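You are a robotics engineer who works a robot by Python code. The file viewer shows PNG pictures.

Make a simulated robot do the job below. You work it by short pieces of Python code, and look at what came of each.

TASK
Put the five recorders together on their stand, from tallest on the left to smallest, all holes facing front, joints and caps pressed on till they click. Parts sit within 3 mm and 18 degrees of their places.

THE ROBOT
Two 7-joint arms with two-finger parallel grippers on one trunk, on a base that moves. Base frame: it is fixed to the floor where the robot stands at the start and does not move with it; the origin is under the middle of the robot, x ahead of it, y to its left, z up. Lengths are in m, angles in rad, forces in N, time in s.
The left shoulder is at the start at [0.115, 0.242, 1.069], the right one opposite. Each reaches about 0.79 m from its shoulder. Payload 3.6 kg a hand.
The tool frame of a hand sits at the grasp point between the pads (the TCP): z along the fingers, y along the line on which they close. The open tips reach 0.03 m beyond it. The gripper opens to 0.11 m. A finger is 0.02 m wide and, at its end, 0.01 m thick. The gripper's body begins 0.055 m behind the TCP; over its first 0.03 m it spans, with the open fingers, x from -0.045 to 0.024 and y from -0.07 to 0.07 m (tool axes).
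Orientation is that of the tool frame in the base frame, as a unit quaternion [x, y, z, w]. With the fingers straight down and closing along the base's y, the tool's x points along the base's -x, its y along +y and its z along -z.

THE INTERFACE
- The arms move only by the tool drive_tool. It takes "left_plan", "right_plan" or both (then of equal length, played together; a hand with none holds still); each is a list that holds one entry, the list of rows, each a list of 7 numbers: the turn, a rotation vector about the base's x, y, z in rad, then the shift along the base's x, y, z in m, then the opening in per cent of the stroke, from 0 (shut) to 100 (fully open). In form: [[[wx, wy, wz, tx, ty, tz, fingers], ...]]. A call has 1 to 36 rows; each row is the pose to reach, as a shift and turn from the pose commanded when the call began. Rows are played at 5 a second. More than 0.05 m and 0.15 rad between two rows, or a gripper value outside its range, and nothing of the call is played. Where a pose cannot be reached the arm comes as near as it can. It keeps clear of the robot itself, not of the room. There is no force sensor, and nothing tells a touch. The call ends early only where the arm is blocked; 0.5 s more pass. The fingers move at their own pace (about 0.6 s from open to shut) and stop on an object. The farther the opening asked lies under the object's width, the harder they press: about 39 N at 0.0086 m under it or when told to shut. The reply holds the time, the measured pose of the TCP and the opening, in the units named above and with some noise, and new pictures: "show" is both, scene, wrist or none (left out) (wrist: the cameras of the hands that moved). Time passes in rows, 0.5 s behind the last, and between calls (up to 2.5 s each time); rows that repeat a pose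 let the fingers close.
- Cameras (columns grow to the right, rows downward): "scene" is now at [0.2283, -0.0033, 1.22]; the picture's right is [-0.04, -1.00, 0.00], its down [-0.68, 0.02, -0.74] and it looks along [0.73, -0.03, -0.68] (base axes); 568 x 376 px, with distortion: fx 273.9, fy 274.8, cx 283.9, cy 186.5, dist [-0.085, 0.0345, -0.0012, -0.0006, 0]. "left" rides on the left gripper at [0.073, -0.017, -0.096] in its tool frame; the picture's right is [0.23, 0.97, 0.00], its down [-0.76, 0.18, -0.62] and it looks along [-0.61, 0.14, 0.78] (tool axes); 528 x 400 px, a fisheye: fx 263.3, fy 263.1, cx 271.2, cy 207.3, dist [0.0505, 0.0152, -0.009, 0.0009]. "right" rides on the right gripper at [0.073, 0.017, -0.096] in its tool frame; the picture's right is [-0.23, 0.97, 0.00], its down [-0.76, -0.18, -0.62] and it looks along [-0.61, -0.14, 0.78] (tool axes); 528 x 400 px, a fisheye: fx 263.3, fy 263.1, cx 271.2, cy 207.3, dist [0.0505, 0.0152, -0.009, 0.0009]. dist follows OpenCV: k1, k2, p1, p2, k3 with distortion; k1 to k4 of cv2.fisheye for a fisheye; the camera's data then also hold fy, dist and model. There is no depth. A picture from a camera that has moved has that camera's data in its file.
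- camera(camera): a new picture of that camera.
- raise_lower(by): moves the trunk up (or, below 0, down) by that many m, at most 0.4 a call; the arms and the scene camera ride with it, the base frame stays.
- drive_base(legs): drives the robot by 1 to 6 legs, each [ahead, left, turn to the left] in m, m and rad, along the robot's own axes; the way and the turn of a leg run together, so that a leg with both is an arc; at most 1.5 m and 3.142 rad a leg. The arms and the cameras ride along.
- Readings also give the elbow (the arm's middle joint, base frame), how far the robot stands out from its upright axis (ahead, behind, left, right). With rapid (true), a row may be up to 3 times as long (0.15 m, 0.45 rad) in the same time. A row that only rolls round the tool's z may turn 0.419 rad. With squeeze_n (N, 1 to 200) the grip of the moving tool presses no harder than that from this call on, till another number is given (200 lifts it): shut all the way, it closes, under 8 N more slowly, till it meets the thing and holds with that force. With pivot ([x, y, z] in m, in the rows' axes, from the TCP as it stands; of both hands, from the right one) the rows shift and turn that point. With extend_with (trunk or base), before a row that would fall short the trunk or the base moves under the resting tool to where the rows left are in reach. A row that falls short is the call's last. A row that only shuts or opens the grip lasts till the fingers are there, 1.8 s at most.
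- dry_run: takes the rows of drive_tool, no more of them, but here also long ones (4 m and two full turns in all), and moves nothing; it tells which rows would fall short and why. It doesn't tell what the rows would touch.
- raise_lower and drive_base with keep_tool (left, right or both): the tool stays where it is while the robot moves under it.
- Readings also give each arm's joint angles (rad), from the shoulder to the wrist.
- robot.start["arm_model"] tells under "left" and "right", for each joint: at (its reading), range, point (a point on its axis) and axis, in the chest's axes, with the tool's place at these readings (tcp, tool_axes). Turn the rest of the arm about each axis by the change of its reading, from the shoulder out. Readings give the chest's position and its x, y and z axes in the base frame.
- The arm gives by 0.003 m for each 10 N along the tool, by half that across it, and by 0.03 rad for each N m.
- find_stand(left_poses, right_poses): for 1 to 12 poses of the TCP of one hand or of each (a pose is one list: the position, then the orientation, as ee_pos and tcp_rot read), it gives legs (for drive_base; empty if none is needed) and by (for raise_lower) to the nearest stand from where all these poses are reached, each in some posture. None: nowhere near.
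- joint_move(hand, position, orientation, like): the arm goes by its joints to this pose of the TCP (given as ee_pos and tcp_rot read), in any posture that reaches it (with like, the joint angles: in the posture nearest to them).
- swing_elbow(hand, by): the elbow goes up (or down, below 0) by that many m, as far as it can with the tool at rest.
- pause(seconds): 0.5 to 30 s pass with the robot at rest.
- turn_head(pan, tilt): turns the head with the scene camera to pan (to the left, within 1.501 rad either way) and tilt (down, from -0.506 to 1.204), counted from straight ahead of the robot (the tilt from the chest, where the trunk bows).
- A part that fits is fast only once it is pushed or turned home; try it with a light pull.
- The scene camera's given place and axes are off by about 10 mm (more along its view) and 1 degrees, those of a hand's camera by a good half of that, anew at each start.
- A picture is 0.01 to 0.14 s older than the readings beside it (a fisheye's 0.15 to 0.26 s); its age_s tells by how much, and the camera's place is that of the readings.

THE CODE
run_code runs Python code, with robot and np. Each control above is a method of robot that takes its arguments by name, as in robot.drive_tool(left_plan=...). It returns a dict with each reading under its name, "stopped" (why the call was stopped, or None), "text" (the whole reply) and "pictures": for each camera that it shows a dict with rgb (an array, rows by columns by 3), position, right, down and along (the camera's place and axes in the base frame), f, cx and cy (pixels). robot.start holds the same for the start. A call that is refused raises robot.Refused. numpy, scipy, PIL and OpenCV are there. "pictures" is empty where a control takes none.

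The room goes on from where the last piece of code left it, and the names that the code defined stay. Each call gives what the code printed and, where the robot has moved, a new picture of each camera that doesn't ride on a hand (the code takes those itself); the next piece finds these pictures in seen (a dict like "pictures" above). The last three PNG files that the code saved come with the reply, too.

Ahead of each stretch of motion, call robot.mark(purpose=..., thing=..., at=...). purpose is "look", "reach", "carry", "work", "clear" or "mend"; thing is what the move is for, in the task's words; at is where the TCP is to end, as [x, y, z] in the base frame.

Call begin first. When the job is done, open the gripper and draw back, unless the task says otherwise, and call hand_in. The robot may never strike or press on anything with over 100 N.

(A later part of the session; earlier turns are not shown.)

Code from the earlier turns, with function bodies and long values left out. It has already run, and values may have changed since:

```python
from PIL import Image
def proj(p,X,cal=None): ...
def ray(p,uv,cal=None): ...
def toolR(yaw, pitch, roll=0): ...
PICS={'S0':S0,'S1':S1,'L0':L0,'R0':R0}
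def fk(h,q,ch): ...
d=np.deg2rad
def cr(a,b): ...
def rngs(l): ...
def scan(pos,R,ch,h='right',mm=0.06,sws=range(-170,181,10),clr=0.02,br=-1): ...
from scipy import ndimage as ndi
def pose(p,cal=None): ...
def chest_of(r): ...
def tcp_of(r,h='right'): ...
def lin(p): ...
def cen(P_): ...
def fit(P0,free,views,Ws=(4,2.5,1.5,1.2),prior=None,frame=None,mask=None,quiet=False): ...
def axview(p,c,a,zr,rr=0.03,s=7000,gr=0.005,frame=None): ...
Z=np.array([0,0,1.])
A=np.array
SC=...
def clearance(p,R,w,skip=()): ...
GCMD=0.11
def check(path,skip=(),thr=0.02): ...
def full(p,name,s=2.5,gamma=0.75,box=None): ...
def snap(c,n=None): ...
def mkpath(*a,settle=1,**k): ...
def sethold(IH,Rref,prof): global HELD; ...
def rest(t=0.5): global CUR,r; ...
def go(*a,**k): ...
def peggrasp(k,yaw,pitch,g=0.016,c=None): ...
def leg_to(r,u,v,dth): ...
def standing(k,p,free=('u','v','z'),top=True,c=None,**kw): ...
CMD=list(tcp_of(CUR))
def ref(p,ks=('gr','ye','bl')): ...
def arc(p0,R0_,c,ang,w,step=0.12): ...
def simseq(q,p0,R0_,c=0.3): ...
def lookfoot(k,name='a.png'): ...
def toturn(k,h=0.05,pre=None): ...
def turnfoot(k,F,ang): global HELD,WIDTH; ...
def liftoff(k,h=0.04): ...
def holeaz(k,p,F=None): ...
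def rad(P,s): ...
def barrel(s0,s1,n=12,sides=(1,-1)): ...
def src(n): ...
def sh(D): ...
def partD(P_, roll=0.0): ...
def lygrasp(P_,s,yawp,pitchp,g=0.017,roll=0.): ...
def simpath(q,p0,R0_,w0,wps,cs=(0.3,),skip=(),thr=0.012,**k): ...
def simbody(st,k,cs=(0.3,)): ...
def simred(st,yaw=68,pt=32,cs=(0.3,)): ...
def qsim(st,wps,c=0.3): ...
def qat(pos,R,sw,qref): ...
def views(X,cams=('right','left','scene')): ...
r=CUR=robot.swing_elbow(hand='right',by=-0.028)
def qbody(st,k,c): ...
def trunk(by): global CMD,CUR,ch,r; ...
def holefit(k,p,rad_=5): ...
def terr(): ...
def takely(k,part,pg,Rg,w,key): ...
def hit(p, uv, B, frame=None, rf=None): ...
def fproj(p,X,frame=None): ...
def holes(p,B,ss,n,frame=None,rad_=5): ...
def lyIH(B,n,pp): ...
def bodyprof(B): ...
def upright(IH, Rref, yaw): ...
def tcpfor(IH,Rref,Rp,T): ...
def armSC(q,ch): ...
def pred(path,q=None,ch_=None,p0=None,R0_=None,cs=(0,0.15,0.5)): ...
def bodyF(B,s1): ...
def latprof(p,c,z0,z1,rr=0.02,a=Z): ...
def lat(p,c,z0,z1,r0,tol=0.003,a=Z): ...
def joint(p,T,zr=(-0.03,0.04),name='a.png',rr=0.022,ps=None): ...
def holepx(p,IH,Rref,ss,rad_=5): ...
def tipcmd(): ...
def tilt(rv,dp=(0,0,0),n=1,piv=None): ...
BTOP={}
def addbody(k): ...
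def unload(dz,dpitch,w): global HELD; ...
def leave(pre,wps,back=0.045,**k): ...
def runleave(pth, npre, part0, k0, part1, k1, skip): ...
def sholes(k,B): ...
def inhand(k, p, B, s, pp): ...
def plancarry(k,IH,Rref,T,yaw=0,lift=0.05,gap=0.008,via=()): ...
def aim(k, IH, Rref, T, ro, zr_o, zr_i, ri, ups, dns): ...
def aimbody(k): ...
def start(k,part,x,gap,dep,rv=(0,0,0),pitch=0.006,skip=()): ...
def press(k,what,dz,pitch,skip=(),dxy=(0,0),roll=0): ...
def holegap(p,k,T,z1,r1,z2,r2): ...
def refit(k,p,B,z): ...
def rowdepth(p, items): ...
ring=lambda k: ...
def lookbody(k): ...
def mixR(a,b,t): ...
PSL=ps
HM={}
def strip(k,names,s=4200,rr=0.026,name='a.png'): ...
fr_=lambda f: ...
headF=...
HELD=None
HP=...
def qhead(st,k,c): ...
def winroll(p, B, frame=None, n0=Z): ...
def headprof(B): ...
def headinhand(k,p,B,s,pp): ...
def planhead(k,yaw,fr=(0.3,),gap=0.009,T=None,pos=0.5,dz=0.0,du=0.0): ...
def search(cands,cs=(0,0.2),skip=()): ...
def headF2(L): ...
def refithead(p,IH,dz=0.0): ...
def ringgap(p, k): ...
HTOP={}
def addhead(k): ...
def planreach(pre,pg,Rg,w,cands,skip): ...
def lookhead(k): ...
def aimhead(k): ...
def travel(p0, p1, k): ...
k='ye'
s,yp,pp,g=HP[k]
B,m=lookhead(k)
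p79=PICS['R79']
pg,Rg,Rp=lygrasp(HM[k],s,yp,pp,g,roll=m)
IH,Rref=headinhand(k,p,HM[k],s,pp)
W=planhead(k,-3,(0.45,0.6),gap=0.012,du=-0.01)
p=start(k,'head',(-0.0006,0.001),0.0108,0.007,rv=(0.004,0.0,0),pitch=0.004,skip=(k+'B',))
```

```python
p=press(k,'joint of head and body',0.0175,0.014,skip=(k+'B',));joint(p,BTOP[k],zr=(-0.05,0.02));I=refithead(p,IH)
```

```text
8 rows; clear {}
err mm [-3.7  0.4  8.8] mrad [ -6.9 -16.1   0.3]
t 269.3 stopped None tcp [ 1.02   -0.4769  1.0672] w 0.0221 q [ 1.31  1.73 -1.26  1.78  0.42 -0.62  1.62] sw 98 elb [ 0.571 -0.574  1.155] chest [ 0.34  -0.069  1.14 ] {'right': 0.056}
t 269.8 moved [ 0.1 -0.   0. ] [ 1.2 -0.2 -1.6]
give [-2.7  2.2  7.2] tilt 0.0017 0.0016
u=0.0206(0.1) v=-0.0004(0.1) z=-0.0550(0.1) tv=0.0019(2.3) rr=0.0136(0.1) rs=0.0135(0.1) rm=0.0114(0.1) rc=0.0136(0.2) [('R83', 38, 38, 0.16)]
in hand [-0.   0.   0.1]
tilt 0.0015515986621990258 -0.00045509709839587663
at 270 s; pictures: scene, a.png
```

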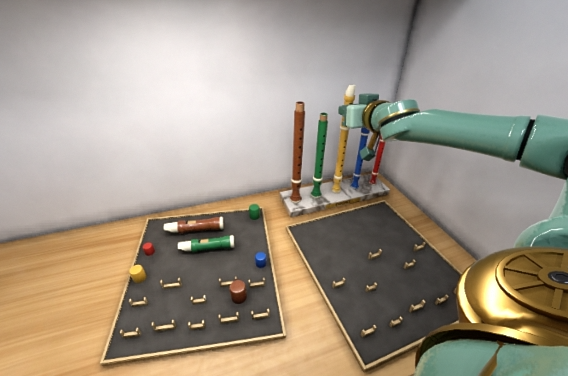

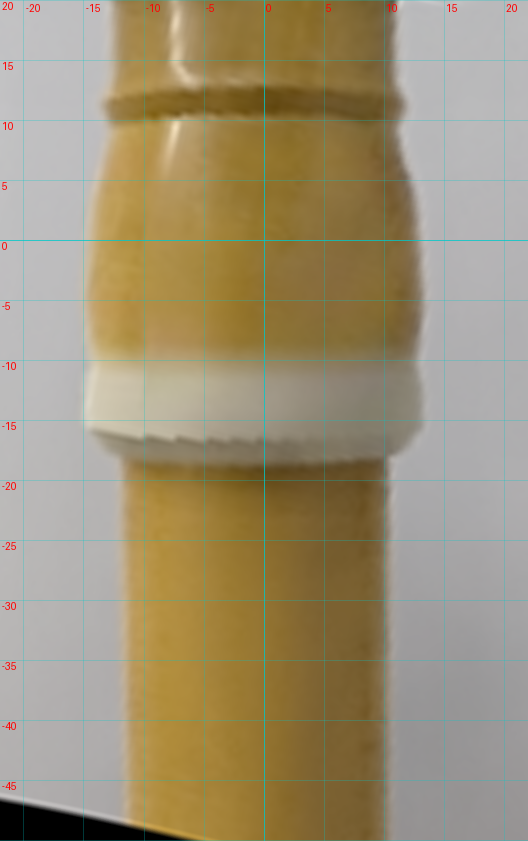

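```python
addhead('ye')
k='gr';HP['gr']=(0.054,-5,77,0.0215);s,yp,pp,g=HP[k];pg,Rg,Rp=lygrasp(HM[k],s,yp,pp,g)
pre=unload(0.007,0.018,0.037);P_=planreach(pre,pg,Rg,0.04,[([0.94,-0.25,1.0],0.36),([0.94,-0.25,1.0],0.5)],('yeH',));print(check(P_[0][4:],thr=0.04))
```

```text
ye head top [ 1.0426 -0.4794  1.131 ]
[0.94, -0.25, 1.0] 0.36 21 {'grH': (0.0157, 'fing', 16)}
  c 0 [ 1.47  0.46 -1.31  1.12  1.88 -2.18  0.41] sw 76 maxerr 0.0000 minmarg 0.36 q6 [-2.22 -0.62] {'right': 0.047}
  c 0.2 [ 1.39  0.43 -1.16  1.12  1.83 -2.29  0.44] sw 68 maxerr 0.0000 minmarg 0.36 q6 [-2.34 -0.62] {'right': 0.048}
[0.94, -0.25, 1.0] 0.5 21 {'grH': (0.0157, 'fing', 16)}
  c 0 [ 1.43  0.44 -1.23  1.12  1.85 -2.24  0.42] sw 72 maxerr 0.0000 minmarg 0.43 q6 [-2.29 -0.62] {'right': 0.047}
  c 0.2 [ 1.37  0.42 -1.12  1.12  1.82 -2.32  0.45] sw 66 maxerr 0.0000 minmarg 0.43 q6 [-2.37 -0.62] {'right': 0.048}
{'tray': (0.0383, 'fing', 16), 'grB': (0.0284, 'fing', 0), 'brB': (0.0394, 'fing', 3), 'brH': (0.0299, 'fing', 16), 'grH': (0.0157, 'fing', 16), 'yeH': (0.0274, 'fing', 0)}
at 270 s; pictures: none, as the robot has not moved
```

```python
pth=P_[0];go([],extra=pth,dry=True,skip=('yeH',))
runleave(pth,2,'head','ye','head','gr',('yeH',));B,m=lookhead(k)
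```

```text
21 rows; clear {'grH': (0.0157, 'fing', 20)}
every row is in reach
2 rows; clear {}
err mm [-0.9  1.2  1.7] mrad [ 2.7  0.3 -2.4]
t 270.5 stopped None tcp [ 1.0218 -0.4761  1.0667] w 0.037 q [ 1.32  1.73 -1.26  1.78  0.42 -0.62  1.62] sw 98 elb [ 0.572 -0.576  1.154] chest [ 0.341 -0.071  1.14 ] {'right': 0.055}
19 rows; clear {'grH': (0.0157, 'fing', 18)}
err mm [-1.  -1.7  3.2] mrad [-0.8  3.2  1.6]
t 274.9 stopped None tcp [ 0.9372 -0.0798  0.8605] w 0.0398 q [ 1.48  0.46 -1.35  1.11  1.88 -2.14  0.38] sw 78 elb [ 0.762 -0.272  1.065] chest [ 0.342 -0.07   1.141] {}
t 275.4 moved [0. 0. 0.] [0. 0. 0.]
u=0.9301(0.1) v=-0.1377(0.1) az=1.4157(1.5) rm=0.0131(0.1) rs=0.0152(0.1) rc=0.0155(0.1) L=0.1341(0.4) rb=0.0142(0.3) [('R84', 47, 50, 0.13)]
window roll -0.3 width 47.6
at 275 s; pictures: scene, b.png, a.png
```

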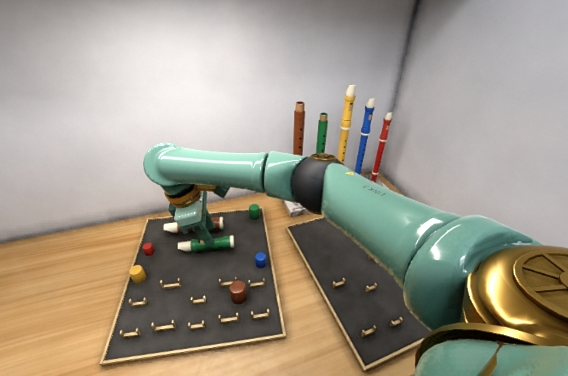

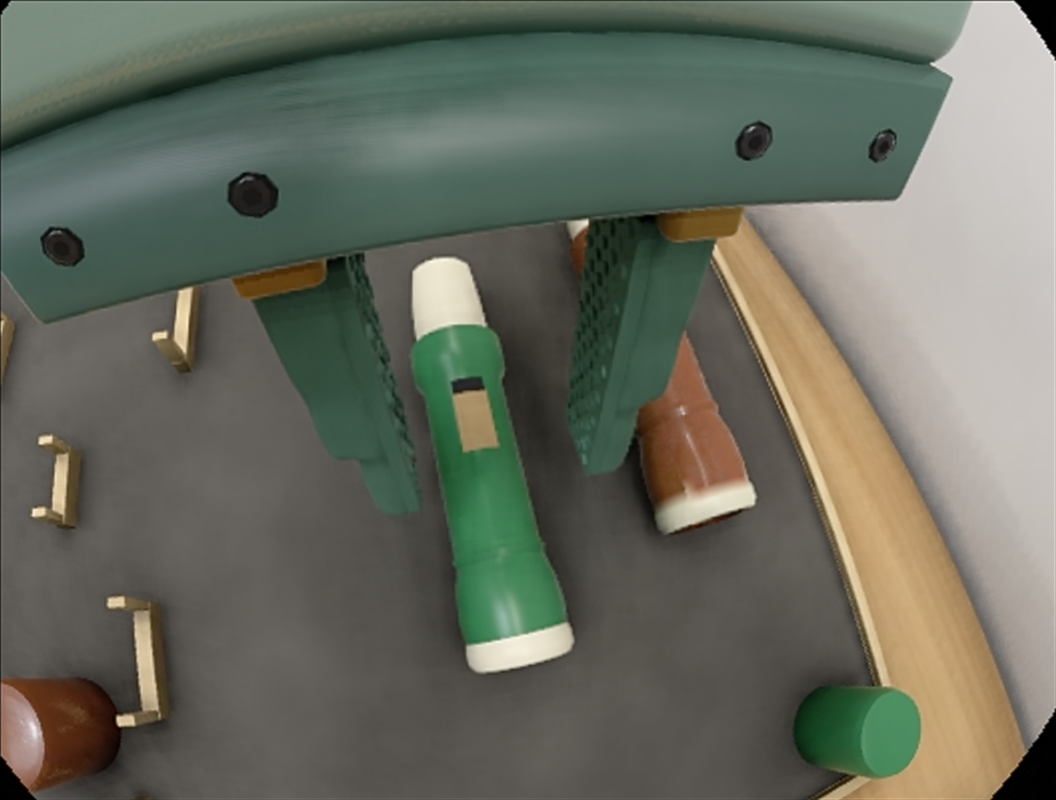

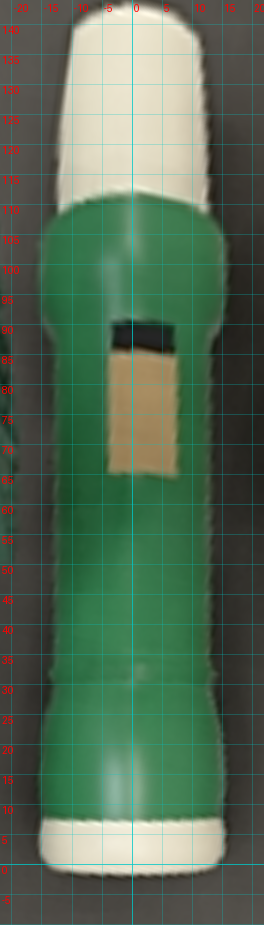

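```python
HM[k]=B;pg,Rg,Rp=lygrasp(HM[k],s,yp,pp,g,roll=m)
takely(k,'head',pg,Rg,0.015,k+'H');rest();p=snap('right');PG=p
IH,Rref=headinhand(k,p,HM[k],s,pp);IH['tv']=0.003;IH['v']=-0.0004;sethold(IH,Rref,headprof(IH));SC.pop(k+'H',None)
BTOP['gr']=A([1.0419,-0.4112,1.0595]);W=planhead(k,-4,(0.45,0.6),gap=0.012,du=-0.03)
print(check(mkpath(CMD[0],CMD[1],GCMD,W[0],settle=0,blend=0.035)[3:-3],thr=0.04))
```

```text
6 rows; clear {}
err mm [-1.4 -0.5  2. ] mrad [-1.8  3.7  3.2]
t 277.2 stopped None tcp [ 0.937  -0.0781  0.8211] w 0.0247 q [ 1.41  0.43 -1.35  1.05  1.77 -2.04  0.3 ] sw 77 elb [ 0.753 -0.264  1.04 ] chest [ 0.342 -0.07   1.141] {'table': 0.065}
at [-0.0003  0.0012 -0.0012]
t 277.7 moved [0. 0. 0.] [0. 0. 0.]
u=0.9296(0.1) v=-0.1370(0.0) z=0.8023(0.1) az=1.4194(1.1) rr=0.0150(0.1) [('R85', 38, 38, 0.11)]
u=0.9297(0.1) v=-0.1370(0.0) az=1.4193(1.1) rr=0.0151(0.1) rs=0.0151(0.1) [('R85', 38, 38, 0.16)]
window roll 0.6 width 47.0
axis in tool [ 0.0008 -0.      0.02  ]
IH [ 0.0194 -0.     -0.0593] -0.0024002439970998335 0.00018138170278047476 holes at 185.7
0.45 21 {'tray': (0.0128, 'held', 0), 'grB': (0.0136, 'held', 19)}
  c 0 [ 1.42  1.61 -1.12  1.89  0.72 -0.98  1.48] sw 87 maxerr 0.0000 minmarg 0.34 q6 [-2.14 -0.98] {}
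  c 0.15 [ 1.16  1.62 -0.87  1.89  0.71 -0.97  1.49] sw 88 maxerr 0.0000 minmarg 0.34 q6 [-2.17 -0.97] {}
  c 0.5 [ 0.96  1.63 -0.68  1.89  0.71 -0.96  1.51] sw 89 maxerr 0.0000 minmarg 0.34 q6 [-2.22 -0.96] {}
0.6 21 {'tray': (0.0128, 'held', 0), 'grB': (0.0136, 'held', 19)}
  c 0 [ 1.37  1.61 -1.07  1.89  0.71 -0.98  1.48] sw 87 maxerr 0.0000 minmarg 0.29 q6 [-2.14 -0.98] {}
  c 0.15 [ 1.12  1.62 -0.83  1.89  0.71 -0.97  1.5 ] sw 88 maxerr 0.0000 minmarg 0.29 q6 [-2.16 -0.97] {}
  c 0.5 [ 0.93  1.63 -0.65  1.89  0.7  -0.96  1.51] sw 89 maxerr 0.0000 minmarg 0.29 q6 [-2.21 -0.96] {}
{'grB': (0.0337, 'held', 14)}
at 278 s; pictures: scene, a.png
```

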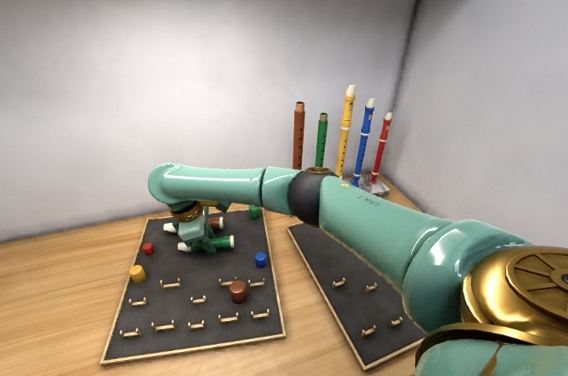

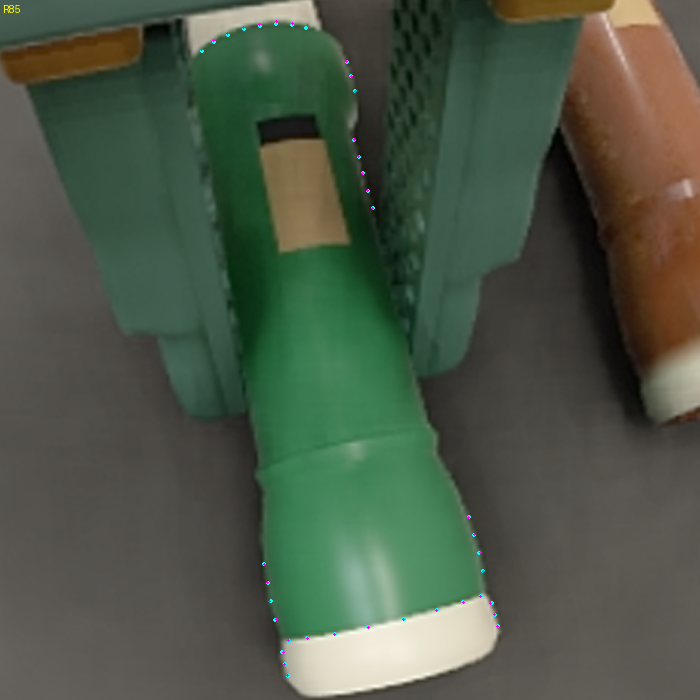

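```python
W=planhead(k,-5,(0.45,),gap=0.012,du=-0.03)
go(W[0],'carry','head of the green recorder',settle=0,blend=0.035);p,ps=aimhead(k)
```

```text
0.45 21 {'tray': (0.0129, 'held', 0), 'grB': (0.0136, 'held', 19)}
  c 0 [ 1.42  1.6  -1.12  1.89  0.71 -1.01  1.5 ] sw 86 maxerr 0.0000 minmarg 0.34 q6 [-2.14 -1.01] {}
  c 0.15 [ 1.16  1.61 -0.87  1.89  0.71 -1.    1.51] sw 87 maxerr 0.0000 minmarg 0.34 q6 [-2.17 -1.  ] {}
  c 0.5 [ 0.95  1.62 -0.67  1.89  0.71 -1.    1.52] sw 88 maxerr 0.0000 minmarg 0.34 q6 [-2.22 -1.  ] {}
21 rows; clear {'tray': (0.0129, 'held', 0), 'grB': (0.0136, 'held', 19)}
err mm [-1.   0.5  2.7] mrad [-1.9 -1.4  0.7]
t 282.3 stopped None tcp [ 1.0232 -0.4088  1.1316] w 0.0245 q [ 1.35  1.61 -1.05  1.9   0.71 -1.01  1.5 ] sw 87 elb [ 0.602 -0.558  1.146] chest [ 0.342 -0.07   1.141] {'right': 0.069}
t 282.8 moved [-0.2  0.3 -0.3] [-0.9  0.2  4.4]
u=0.0190(0.1) v=-0.0001(0.1) z=-0.0594(0.0) tv=0.0034(2.0) rr=0.0149(0.1) rs=0.0148(0.1) rm=0.0128(0.1) rc=0.0152(0.2) [('R86', 38, 38, 0.1)]
in hand [-0.4  0.3 -0.1]
tilt -0.0011652918218891704 0.003172765244022263
held at [0.0003 0.0007 0.0124] -0.0012 0.0028
hand: stand [-0.93  9.57] [-1.63 11.55] held [-1.   14.98]
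scene: held [[-0.66, 14.72], [-0.86, 12.35], [-1.02, 13.97]] stand [[-1.01, 11.61], [-0.74, 11.48]] dirs [-0.19 -0.98] [-0.47 -0.88]
  shift [-0.11  0.31]  shift [-0.79  0.44]  shift [-1.32  0.54]  by readings [-0.33 -0.72]
at 283 s; pictures: scene, a.png, b.png
```

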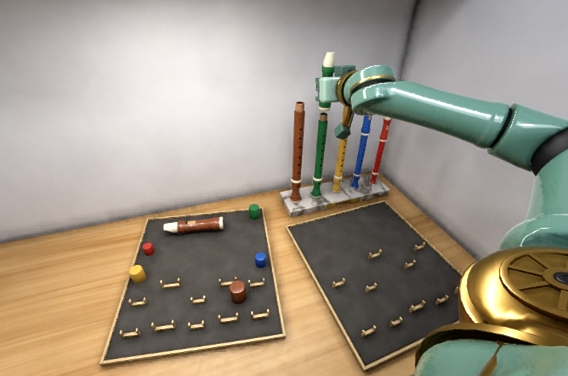

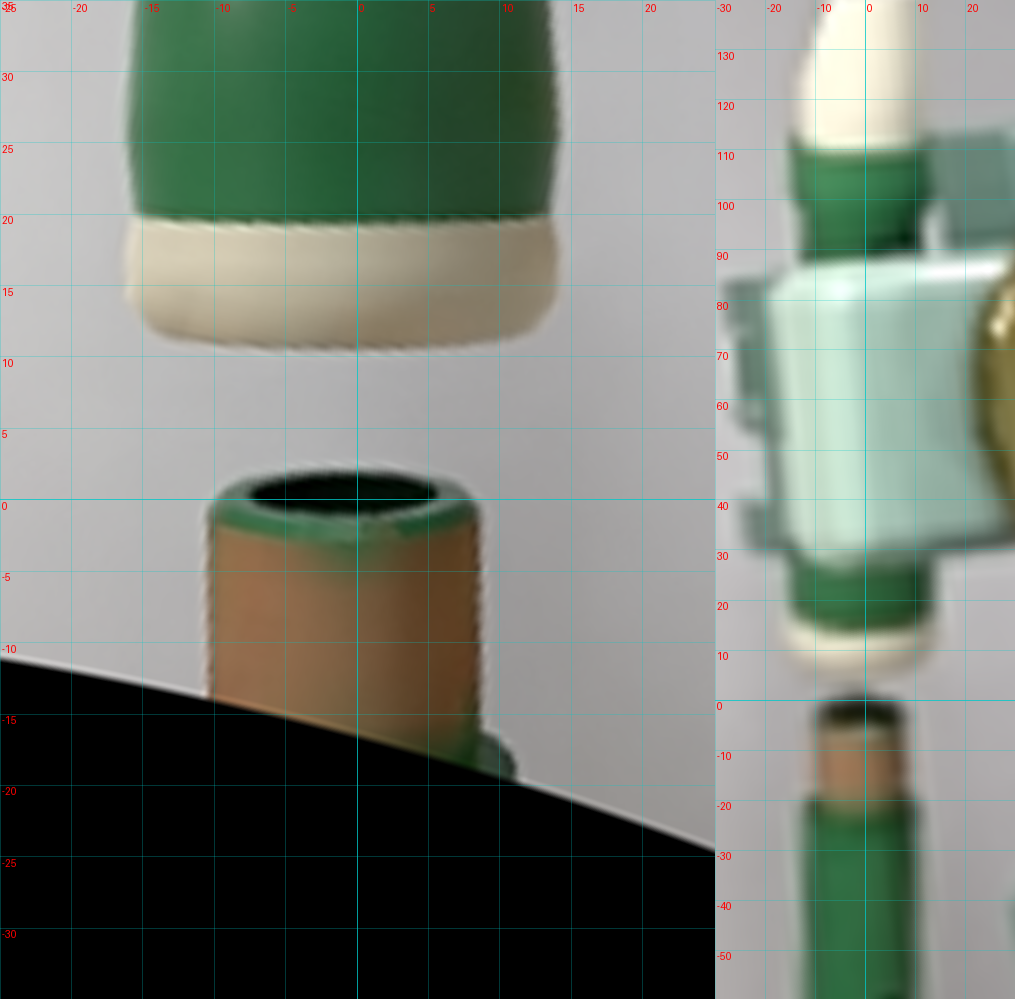

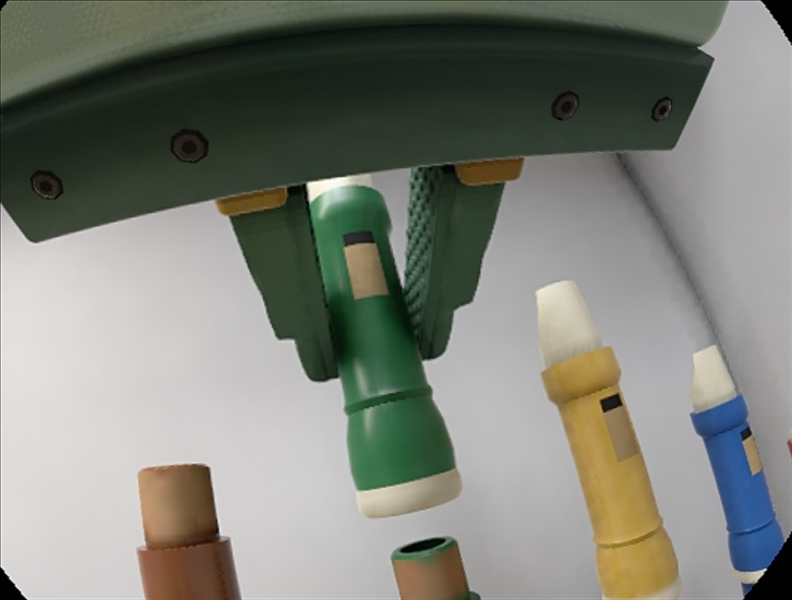

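```python
E0=terr();p=start(k,'head',(0.0001,0.0),0.0116,0.009,rv=(0.002,0.001,0),pitch=0.005,skip=(k+'B',));joint(p,BTOP[k],zr=(-0.04,0.03))
```

```text
5 rows; clear {}
err mm [-2.9 -0.3  2. ] mrad [-0.9 -2.2  4.6]
t 284.3 stopped None tcp [ 1.0218 -0.4097  1.1104] w 0.0245 q [ 1.32  1.61 -1.08  1.9   0.64 -0.98  1.57] sw 89 elb [ 0.601 -0.561  1.145] chest [ 0.341 -0.07   1.141] {'right': 0.068}
t 284.8 moved [ 0.9 -0.1  0.7] [-1.3  1.8 -1.1]
give [-0.7 -1.2  0.3]
at 285 s; pictures: scene, a.png
```

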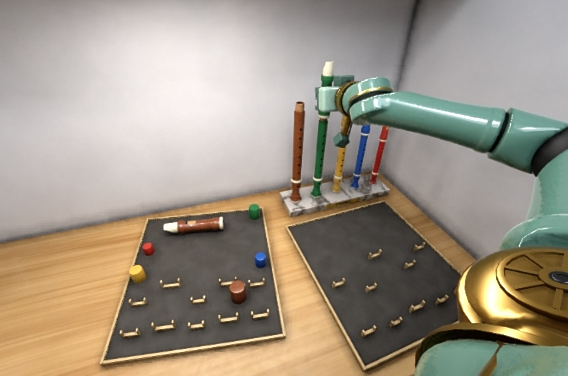

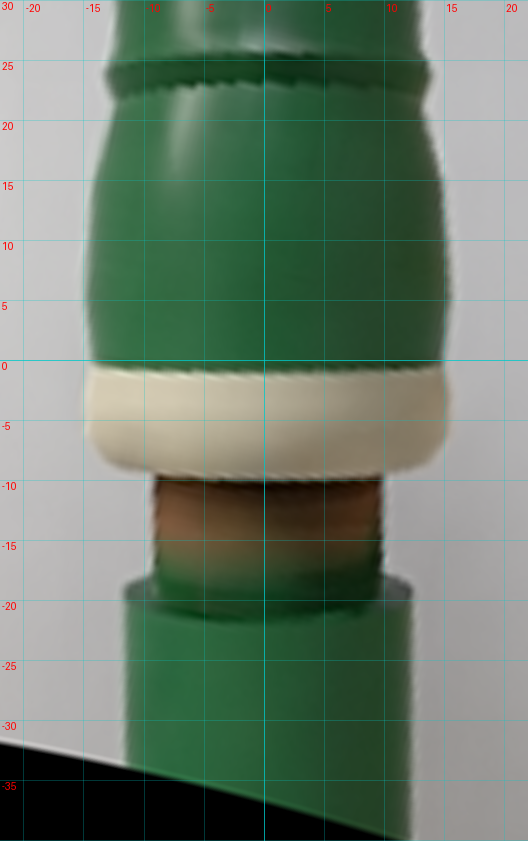

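```python
p=press(k,'joint of head and body',0.018,0.014,skip=(k+'B',));joint(p,BTOP[k],zr=(-0.05,0.02));I=refithead(p,IH)
```

```text
8 rows; clear {}
err mm [-3.  -1.1  9.8] mrad [ -3.5 -21.4   3.5]
t 286.7 stopped None tcp [ 1.0225 -0.4106  1.1004] w 0.0245 q [ 1.29  1.61 -1.1   1.9   0.58 -0.96  1.62] sw 91 elb [ 0.603 -0.56   1.143] chest [ 0.339 -0.071  1.14 ] {'right': 0.069}
t 287.2 moved [ 0.1 -0.   0. ] [ 1.5 -0.3  1.2]
give [-1.7 -2.   7.3] tilt -0.0017 -0.0
u=0.0190(0.1) v=-0.0001(0.1) z=-0.0594(0.0) tv=0.0042(2.0) rr=0.0149(0.1) rs=0.0148(0.1) rm=0.0128(0.1) rc=0.0152(0.2) [('R88', 38, 38, 0.11)]
in hand [-0.4  0.3  0. ]
tilt -0.0016145445193137095 0.0011679774329159487
at 287 s; pictures: scene, a.png
```

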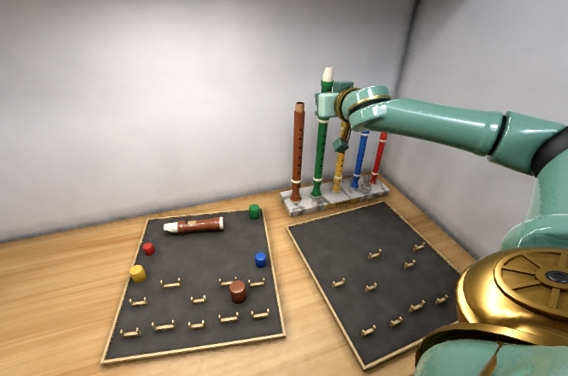

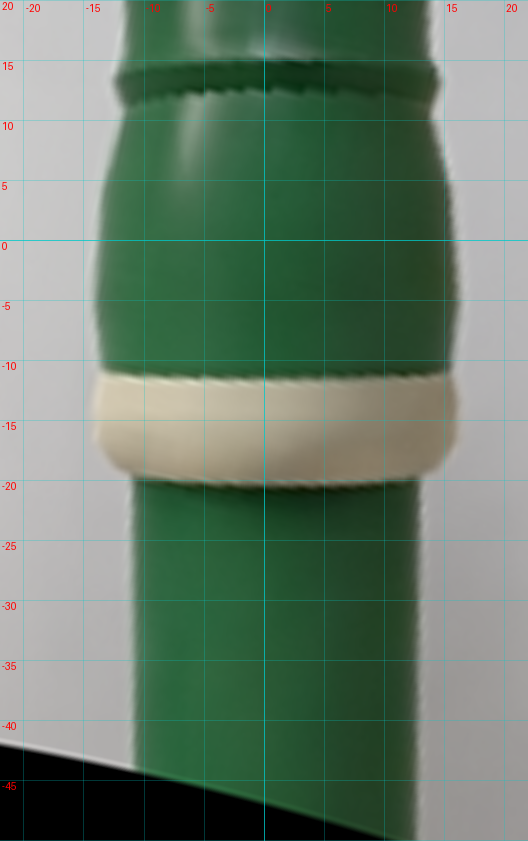

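```python
def vedge(p,c,z0,z1,rr,hw=0.004):
    # height of a level edge on the near side of an upright part
    o,_=pose(p);n=(o-c)*[1,1,0];n/=np.linalg.norm(n);e=cr(Z,n);zs=np.arange(z0,z1,0.00005);t=np.linspace(-hw,hw,9)/rr
    X=c+zs[:,None,None]*Z+rr*(np.cos(t)[:,None]*n+np.sin(t)[:,None]*e)[None];uv=proj(p,X.reshape(-1,3));L=lin(p)
    V=np.stack([ndi.map_coordinates(L[i],[uv[:,1],uv[:,0]],order=3,prefilter=False,mode='nearest') for i in range(3)],-1).reshape(len(zs),9,3).mean(1);G=np.linalg.norm(np.gradient(V,axis=0),axis=1);g_=np.clip(G-0.6*G.max(),0,None);i=G.argmax();g_[np.abs(zs-zs[i])>0.001]=0;return (zs*g_).sum()/g_.sum()
def marks(p,items): return A([vedge(p,*it) for it in items])
Hy=HM['ye2'];Hb=HM['bl2']
items=[(HTOP['ye'],-0.243*Hy['L']-0.003,-0.243*Hy['L']+0.003,Hy['rb']),(HTOP['bl'],-0.243*Hb['L']-0.003,-0.243*Hb['L']+0.003,Hb['rb']),(BTOP['br'],-0.024,-0.017,0.0135)]
for n in ('R86','R87','R88'):
    q_=PICS[n];m_=marks(q_,items);zr=q_['ee'][0][2]+(q_['ee'][1]*Rref.inv()).apply(cen(IH))[2]-BTOP['gr'][2];print(n,np.round(m_*1000,2),'origin',round(zr*1000,2),'rel',np.round((zr-m_)*1000,2))
print('shoulder R87',vedge(PICS['R87'],BTOP['gr'],-0.0215,-0.017,0.0123),'ring top R87/88',vedge(PICS['R87'],BTOP['gr'],-0.004,0.003,0.0148),vedge(PICS['R88'],BTOP['gr'],-0.014,-0.008,0.0148))
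Image.fromarray(np.hstack([np.array(axview(PICS[n],BTOP['gr'],Z,(-0.028,-0.002),rr=0.02,s=20000,gr=0.002)) for n in ('R87','R88')])).save('a.png')
```

```text
R86 [-29.25 -26.14 -18.86] origin 12.42 rel [41.67 38.56 31.28]
R87 [-29.14 -26.5  -19.54] origin -7.91 rel [21.23 18.59 11.62]
R88 [-28.72 -26.14 -19.02] origin -18.47 rel [10.25  7.67  0.55]
shoulder R87 -0.01896885963043528 ring top R87/88 -0.0001289340228127497 -0.01075592056056169
at 287 s; pictures: a.png
```

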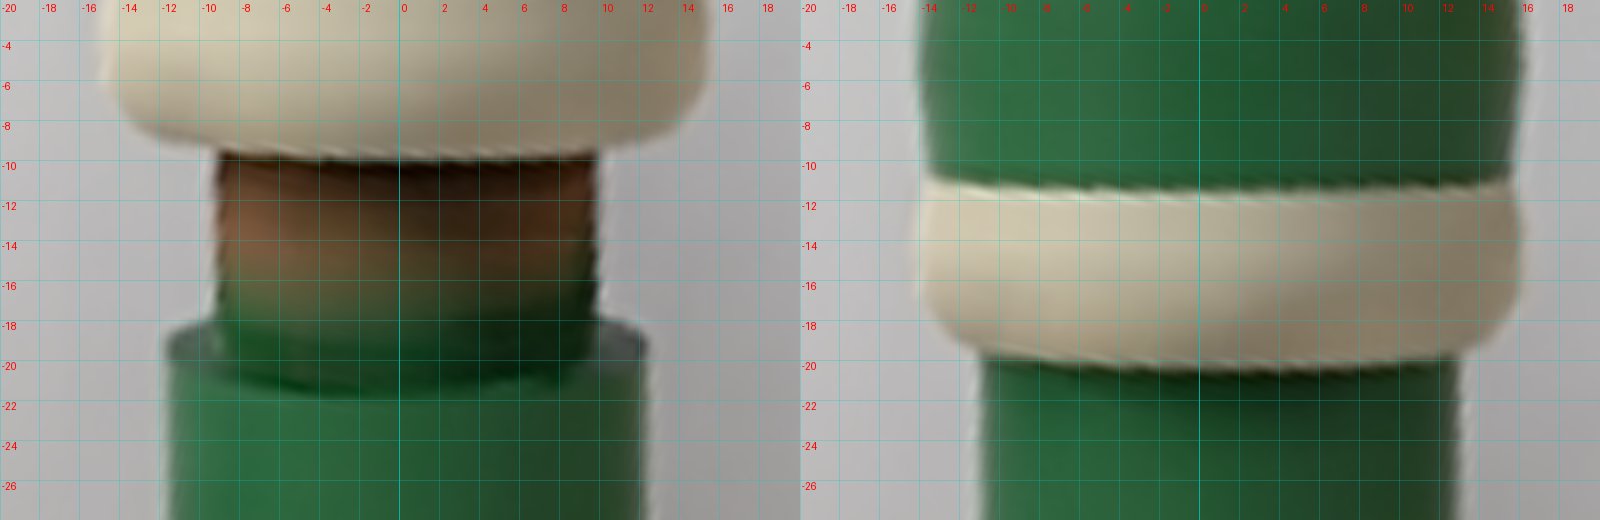

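```python
Hr=HM['re2']
for kk,ns,items in (('ye',('R82','R83'),[(HTOP['bl'],-0.243*Hb['L']-0.003,-0.243*Hb['L']+0.003,Hb['rb']),(HTOP['re'],-0.243*Hr['L']-0.003,-0.243*Hr['L']+0.003,Hr['rb']),(BTOP['gr'],-0.022,-0.016,0.0123)]),('bl',('R77','R78'),[(HTOP['re'],-0.243*Hr['L']-0.003,-0.243*Hr['L']+0.003,Hr['rb']),(BTOP['ye'],-0.020,-0.014,0.011)])):
    rel=[PICS[n]['ee'][0][2]+(PICS[n]['ee'][1]*toolR(0,d(76)).inv()).apply(cen(HM[kk+'2']))[2]-marks(PICS[n],items) for n in ns];print(kk,'travel',np.round((rel[0]-rel[1])*1000,2))
addhead('gr')
k='br';HM[k].update(rm=0.014,rc=0.0166,rs=0.0165,z=0.8033,rb=0.0152);ch=chest_of(CUR);S_=fk('right',CUR['right_joint angles'],ch)[2][1]
for yp,pp in [(-10,85),(-14,83),(-15,85),(-12,90),(-17,82)]:
    pg,Rg,Rp=lygrasp(HM[k],0.058,yp,pp,0.022);print(yp,pp,'D %.3f'%np.linalg.norm(pg-0.19*Rg.as_matrix()[:,2]-S_),rngs(scan(pg,Rg,ch)),check([(pg,Rg,0.04)],skip=('brH',),thr=0.03) if HELD is None else clearance(pg,Rg,0.04,('brH',))['tray'])
```

```text
ye travel [11.56 11.14 11.36]
bl travel [9.75 9.7 ]
gr head top [ 1.0419 -0.4112  1.1751]
-10 85 D 0.592 -140..140 (np.float64(-0.001842432803852767), 'held')
-14 83 D 0.586 -140..-110,-70..140 (np.float64(0.000245886690004804), 'held')
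-15 85 D 0.579 -140..-130,-50..140 (np.float64(-0.0014320461512078442), 'held')
-12 90 D 0.576 -140..-120,-60..140 (np.float64(-0.006051150638693659), 'held')
-17 82 D 0.580 -140..-130,-50..140 (np.float64(0.0006219453642883899), 'fing')
at 287 s; pictures: none, as the robot has not moved
```

```python
HP['br']=(0.057,-12,88,0.022);s,yp,pp,g=HP[k];pg,Rg,Rp=lygrasp(HM[k],s,yp,pp,g)
pre=unload(0.007,0.02,0.04);P_=planreach(pre,pg,Rg,0.041,[([0.95,-0.23,1.02],0.42)],('grH',));pth=P_[0];print(check(pth[4:],thr=0.04));go([],extra=pth,dry=True,skip=('grH',))
go([],extra=pth+mkpath(pth[-1][0],Rg,0.041,[(pg+[0.002,0,-0.003],Rg,None)],settle=0),dry=True,skip=('grH','brH'))
```

```text
[0.95, -0.23, 1.02] 0.42 20 {'brH': (0.0127, 'fing', 15)}
  c 0 [ 1.49  0.41 -1.25  0.89  1.61 -1.8   0.05] sw 73 maxerr 0.0000 minmarg 0.37 q6 [-1.86 -0.97] {}
  c 0.2 [ 1.4   0.37 -1.02  0.89  1.47 -1.91  0.05] sw 61 maxerr 0.0000 minmarg 0.37 q6 [-1.97 -0.97] {}
{'tray': (0.0388, 'fing', 15), 'grB': (0.0382, 'fing', 0), 'brB': (0.0237, 'fing', 0), 'brH': (0.0127, 'fing', 15), 'grH': (0.0207, 'fing', 0)}
20 rows; clear {'brH': (0.0127, 'fing', 19)}
every row is in reach
23 rows; clear {'tray': (0.0008, 'fing', 22)}
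every row is in reach
at 287 s; pictures: scene
```

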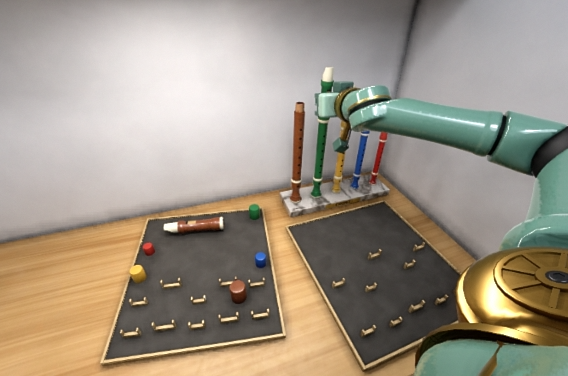

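```python
runleave(pth,2,'head','gr','head','br',('grH',));B,m=lookhead(k)
```

```text
2 rows; clear {}
err mm [-1.9  0.7  3.1] mrad [-3.5 -1.4  3.5]
t 288.0 stopped None tcp [ 1.0224 -0.4088  1.1004] w 0.0402 q [ 1.3   1.61 -1.1   1.9   0.58 -0.96  1.61] sw 91 elb [ 0.6   -0.562  1.142] chest [ 0.342 -0.07   1.141] {'right': 0.069}
18 rows; clear {'brH': (0.0127, 'fing', 17)}
err mm [-1.1 -1.4  2.6] mrad [-3.7 -2.1  0.1]
t 292.2 stopped None tcp [ 1.0077 -0.0669  0.8624] w 0.0402 q [ 1.5   0.4  -1.31  0.88  1.63 -1.76  0.04] sw 76 elb [ 0.76  -0.254  1.066] chest [ 0.342 -0.071  1.141] {'back': 0.054}
t 292.7 moved [ 0.1 -0.   0. ] [0. 0. 0.]
u=1.0034(0.1) v=-0.1235(0.1) az=1.4066(1.4) rm=0.0142(0.1) rs=0.0165(0.1) rc=0.0172(0.1) L=0.1550(0.8) rb=0.0169(0.4) [('R89', 50, 50, 0.15)]
window roll 0.0 width 48.1
at 293 s; pictures: scene, b.png, a.png
```

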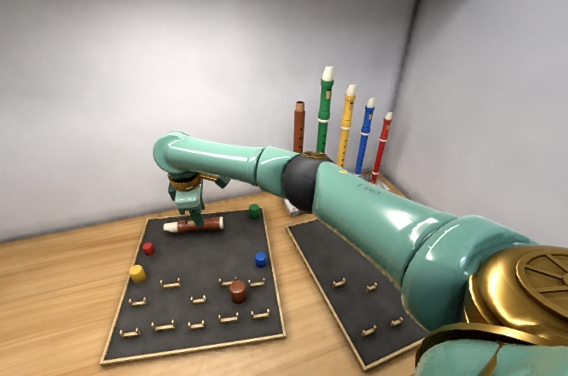

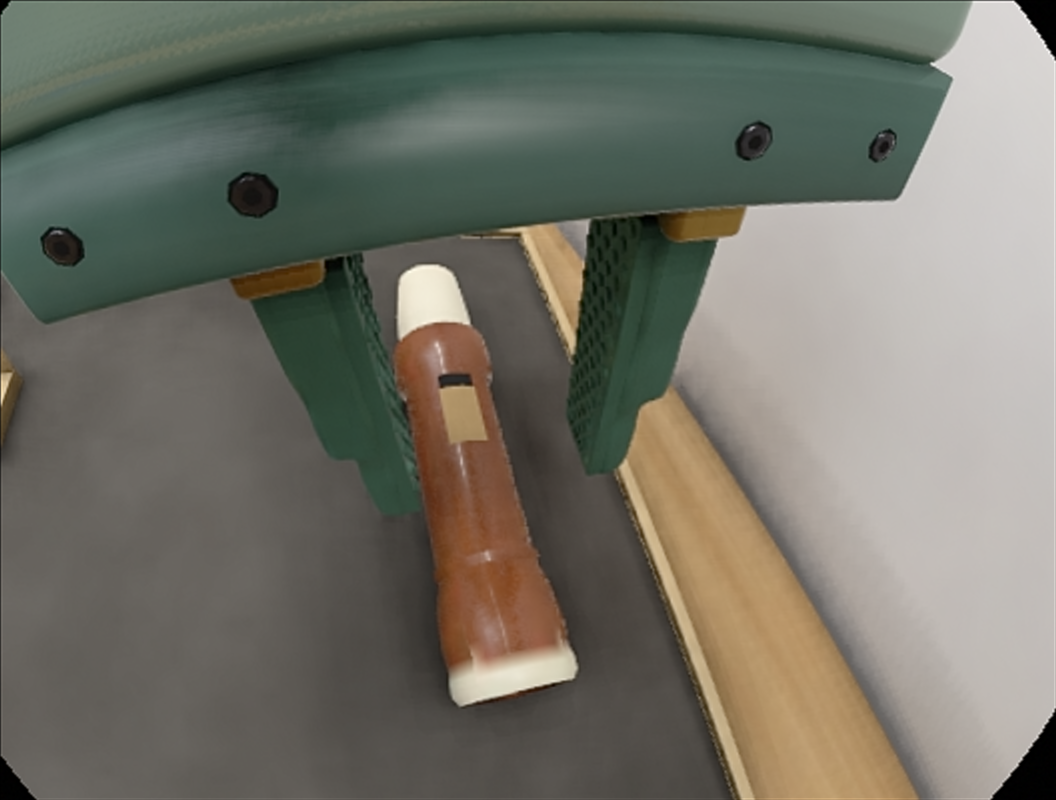

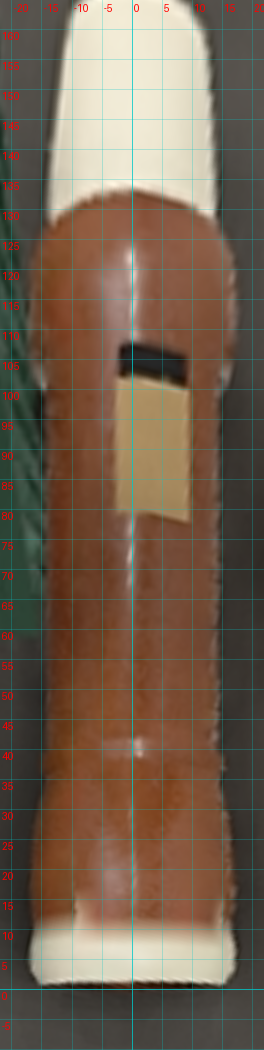

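```python
HM[k]=B;pg,Rg,Rp=lygrasp(HM[k],s,yp,pp,g,roll=m)
e=terr();pc=pg-e;zt=Rg.as_matrix()[:,2];pth=mkpath(CMD[0],CMD[1],GCMD,[(pc-0.014*zt,Rg,None,0.02),(pc,Rg,None,0.01)],settle=0,blend=0.005)
print(check([(x+e,R_,w_) for x,R_,w_ in pth],thr=0.01))
go([],'reach','head of the brown recorder',extra=pth+[pth[-1]]+[(pc,Rg,0.017)],skip=('brH','tray'));print('at',tcp_of(CUR)[0]-pg)
rest();p=snap('right');PG=p;full(p,'b.png',1.6)
IH,Rref=headinhand(k,p,HM[k],s,pp)
```

```text
{'tray': (0.0038, 'fing', 3), 'brH': (0.0039, 'fing', 3)}
6 rows; clear {}
err mm [-1.7 -1.1  1.7] mrad [-1.9  0.5 -0.3]
t 294.9 stopped None tcp [ 1.0077 -0.0654  0.8239] w 0.0277 q [ 1.45  0.36 -1.31  0.79  1.56 -1.66 -0.05] sw 76 elb [ 0.756 -0.241  1.053] chest [ 0.342 -0.071  1.141] {'table': 0.071, 'back': 0.054}
at [-0.0007  0.0003 -0.0009]
t 295.4 moved [ 0.1 -0.   0. ] [0. 0. 0.]
u=1.0033(0.1) v=-0.1234(0.1) z=0.8020(0.2) az=1.4085(1.0) rr=0.0168(0.1) [('R90', 37, 38, 0.26)]
u=1.0031(0.1) v=-0.1234(0.1) az=1.4085(1.4) rr=0.0167(0.1) rs=0.0167(0.1) [('R90', 36, 38, 0.3)]
window roll 0.0 width 47.0
axis in tool [ 0.0002 -0.0002  0.0218]
IH [ 0.0219 -0.0003 -0.0579] -0.002365379130592775 0.0017918664424737612 holes at 192.0
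at 295 s; pictures: scene, b.png, a.png
```

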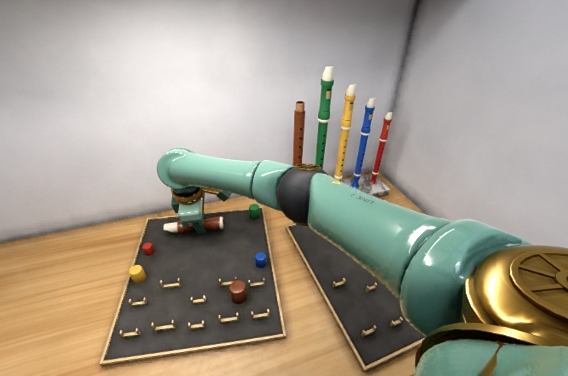

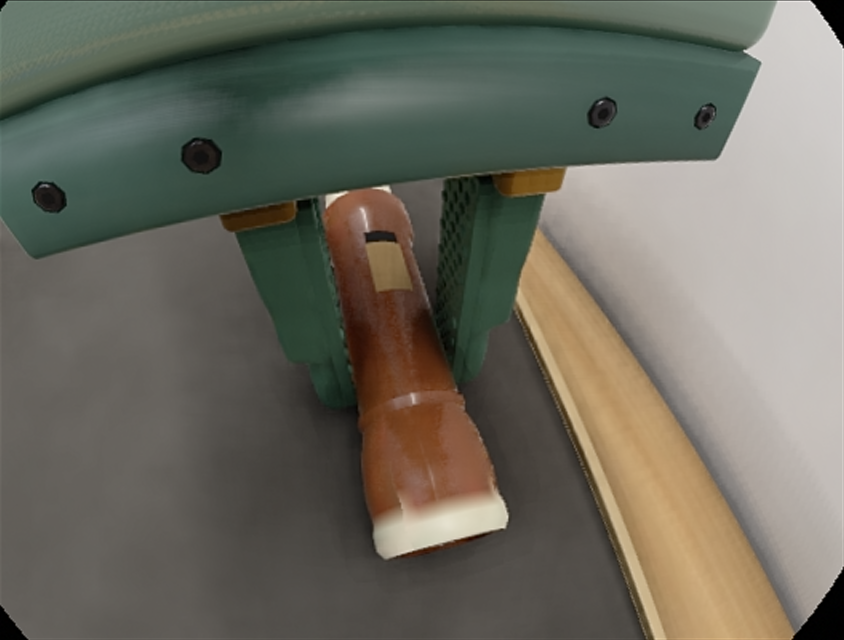

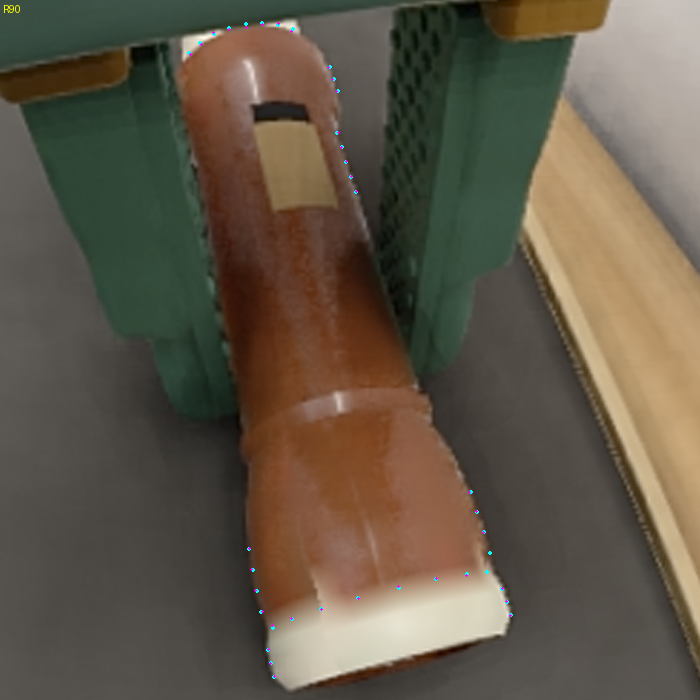

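```python
IH['tv']=0.003;IH['v']=-0.0003;IH['u']=0.0215;sethold(IH,Rref,headprof(IH));SC.pop(k+'H',None)
BTOP['br']=A([1.0418,-0.3437,1.0925]);W=planhead(k,-12,(0.45,0.6),gap=0.012,du=-0.03)
print(check(mkpath(CMD[0],CMD[1],GCMD,W[0],settle=0,blend=0.035)[3:-3],thr=0.05))
```

```text
0.45 21 {'tray': (0.0129, 'held', 0), 'brB': (0.0134, 'held', 19)}
  c 0 [ 1.4   1.38 -1.05  1.98  0.52 -1.45  1.79] sw 81 maxerr 0.0000 minmarg 0.28 q6 [-1.79 -1.45] {}
  c 0.15 [ 1.08  1.31 -0.67  1.98  0.5  -1.46  1.69] sw 75 maxerr 0.0000 minmarg 0.28 q6 [-1.83 -1.46] {}
  c 0.5 [ 0.79  1.09 -0.22  1.98  0.45 -1.48  1.42] sw 57 maxerr 0.0000 minmarg 0.28 q6 [-1.9  -1.48] {}
0.6 21 {'tray': (0.0129, 'held', 0), 'brB': (0.0134, 'held', 19)}
  c 0 [ 1.38  1.37 -1.02  1.98  0.52 -1.45  1.78] sw 81 maxerr 0.0000 minmarg 0.28 q6 [-1.78 -1.45] {}
  c 0.15 [ 1.05  1.3  -0.63  1.98  0.5  -1.47  1.67] sw 74 maxerr 0.0000 minmarg 0.28 q6 [-1.82 -1.47] {}
  c 0.5 [ 0.77  1.05 -0.17  1.98  0.44 -1.48  1.38] sw 54 maxerr 0.0000 minmarg 0.28 q6 [-1.88 -1.48] {}
{'brB': (0.031, 'held', 14)}
at 295 s; pictures: none, as the robot has not moved
```

```python
go(W[0],'carry','head of the brown recorder',settle=0,blend=0.035);p,ps=aimhead(k)
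```

```text
21 rows; clear {'tray': (0.0129, 'held', 0), 'brB': (0.0134, 'held', 19)}
err mm [-2.   0.3  2.8] mrad [-0.7 -1.9 -0.3]
t 300.1 stopped None tcp [ 1.0204 -0.3388  1.1633] w 0.0277 q [ 1.38  1.38 -1.04  1.98  0.51 -1.45  1.8 ] sw 81 elb [ 0.66  -0.523  1.123] chest [ 0.341 -0.071  1.144] {}
t 300.6 moved [-0.3 -0.   0.2] [-2.7  0.7  0. ]
u=0.0226(0.1) v=-0.0003(0.1) z=-0.0580(0.1) tv=0.0022(1.7) rr=0.0167(0.1) rs=0.0164(0.1) rm=0.0141(0.1) rc=0.0167(0.2) [('R91', 37, 38, 0.12)]
in hand [ 1.1 -0.  -0.1]
tilt -0.001369459664141452 0.002628948791504783
held at [-0.0008  0.0001  0.013 ] -0.0012 0.0034
hand: stand [ 0.28 10.62] [-1.65 13.4 ] held [ 0.16 16.6 ]
scene: held [[2.11, 18.06], [0.04, 13.53], [0.18, 16.48]] stand [[-1.22, 11.18], [-0.47, 12.56]] dirs [-0.31 -0.95] [-0.38 -0.92]
  shift [25.51 -7.37]  shift [0.84 0.62]  shift [2.39 0.11]  by readings [ 0.76 -0.13]
at 301 s; pictures: scene, a.png, b.png
```

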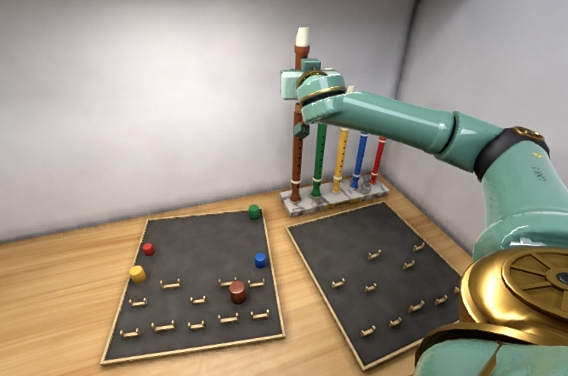

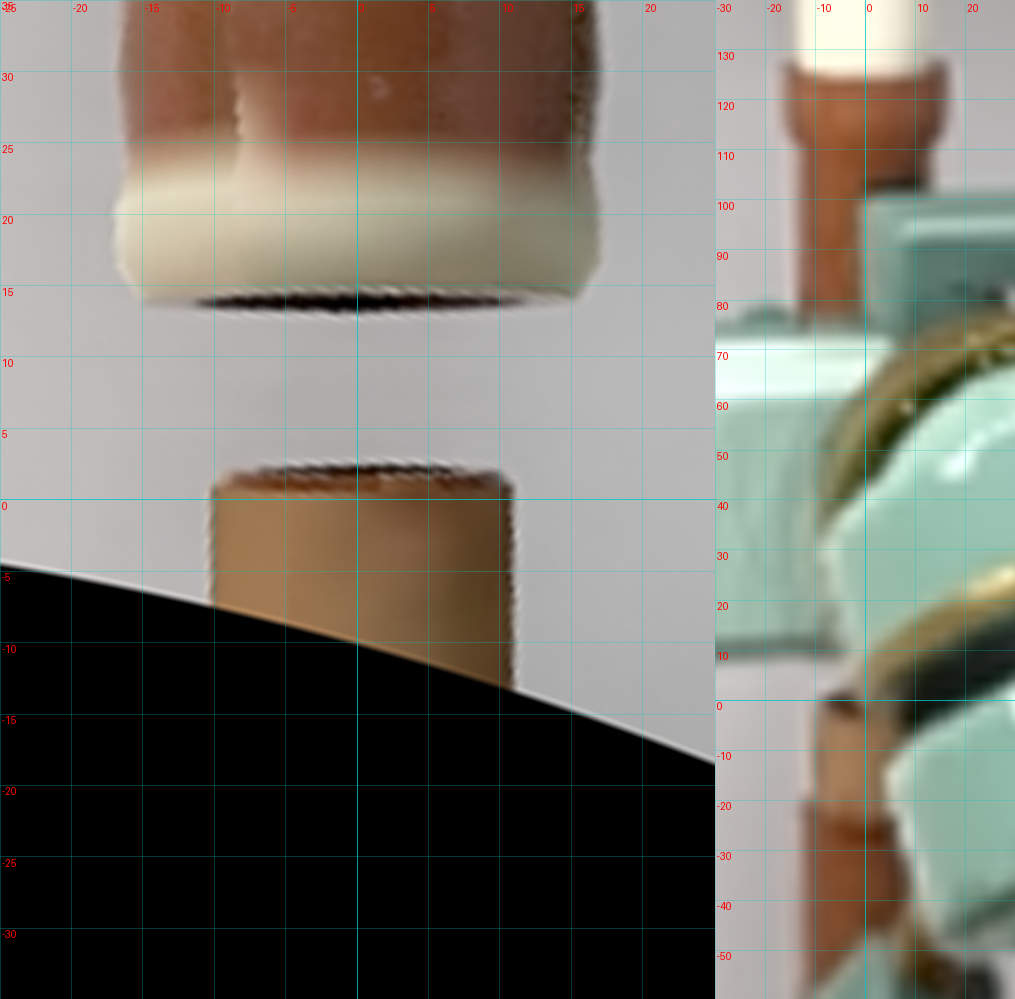

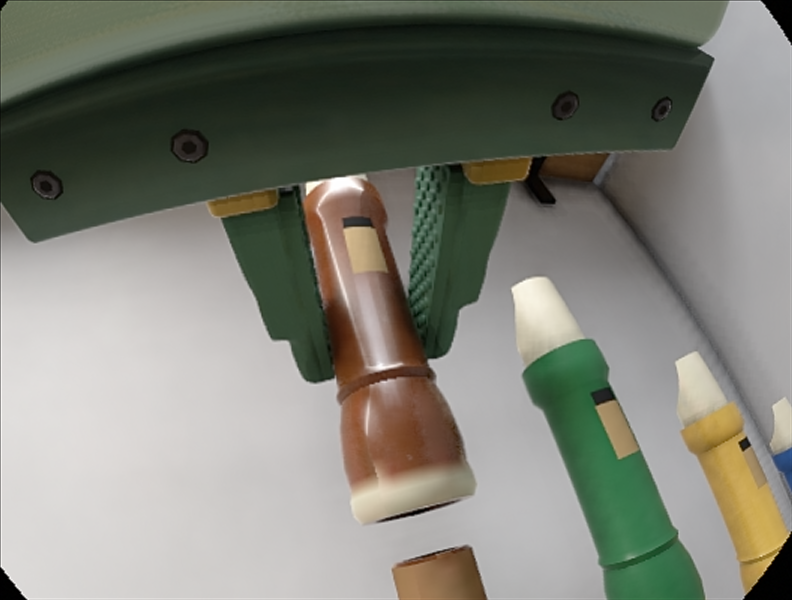

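```python
for px in ((600,182),(548,203),(545,160)):
    uv=A([527-px[0]/1.5,399-px[1]/1.5]);o,dv=ray(p,uv);print(o+dv[0]*(1.132-o[0])/dv[0][0])
E0=terr();p=start(k,'head',(0.0002,-0.0002),0.012,0.009,rv=(0.002,0.001,0),pitch=0.003,skip=(k+'B',));joint(p,BTOP[k],zr=(-0.04,0.03))
```

```text
[ 1.132  -0.7079  1.3988]
[ 1.132  -0.5861  1.3469]
[ 1.132  -0.6347  1.4304]
5 rows; clear {}
err mm [-4.2 -0.3  4.2] mrad [-3.3 -2.8  1.2]
t 302.0 stopped None tcp [ 1.0187 -0.3397  1.1438] w 0.0277 q [ 1.33  1.38 -1.06  1.98  0.46 -1.44  1.85] sw 83 elb [ 0.654 -0.529  1.117] chest [ 0.34  -0.071  1.144] {}
t 302.5 moved [0.5 0.1 0. ] [ 2.   2.4 -1.4]
give [-1.3 -0.6  1.2]
at 302 s; pictures: scene, a.png
```

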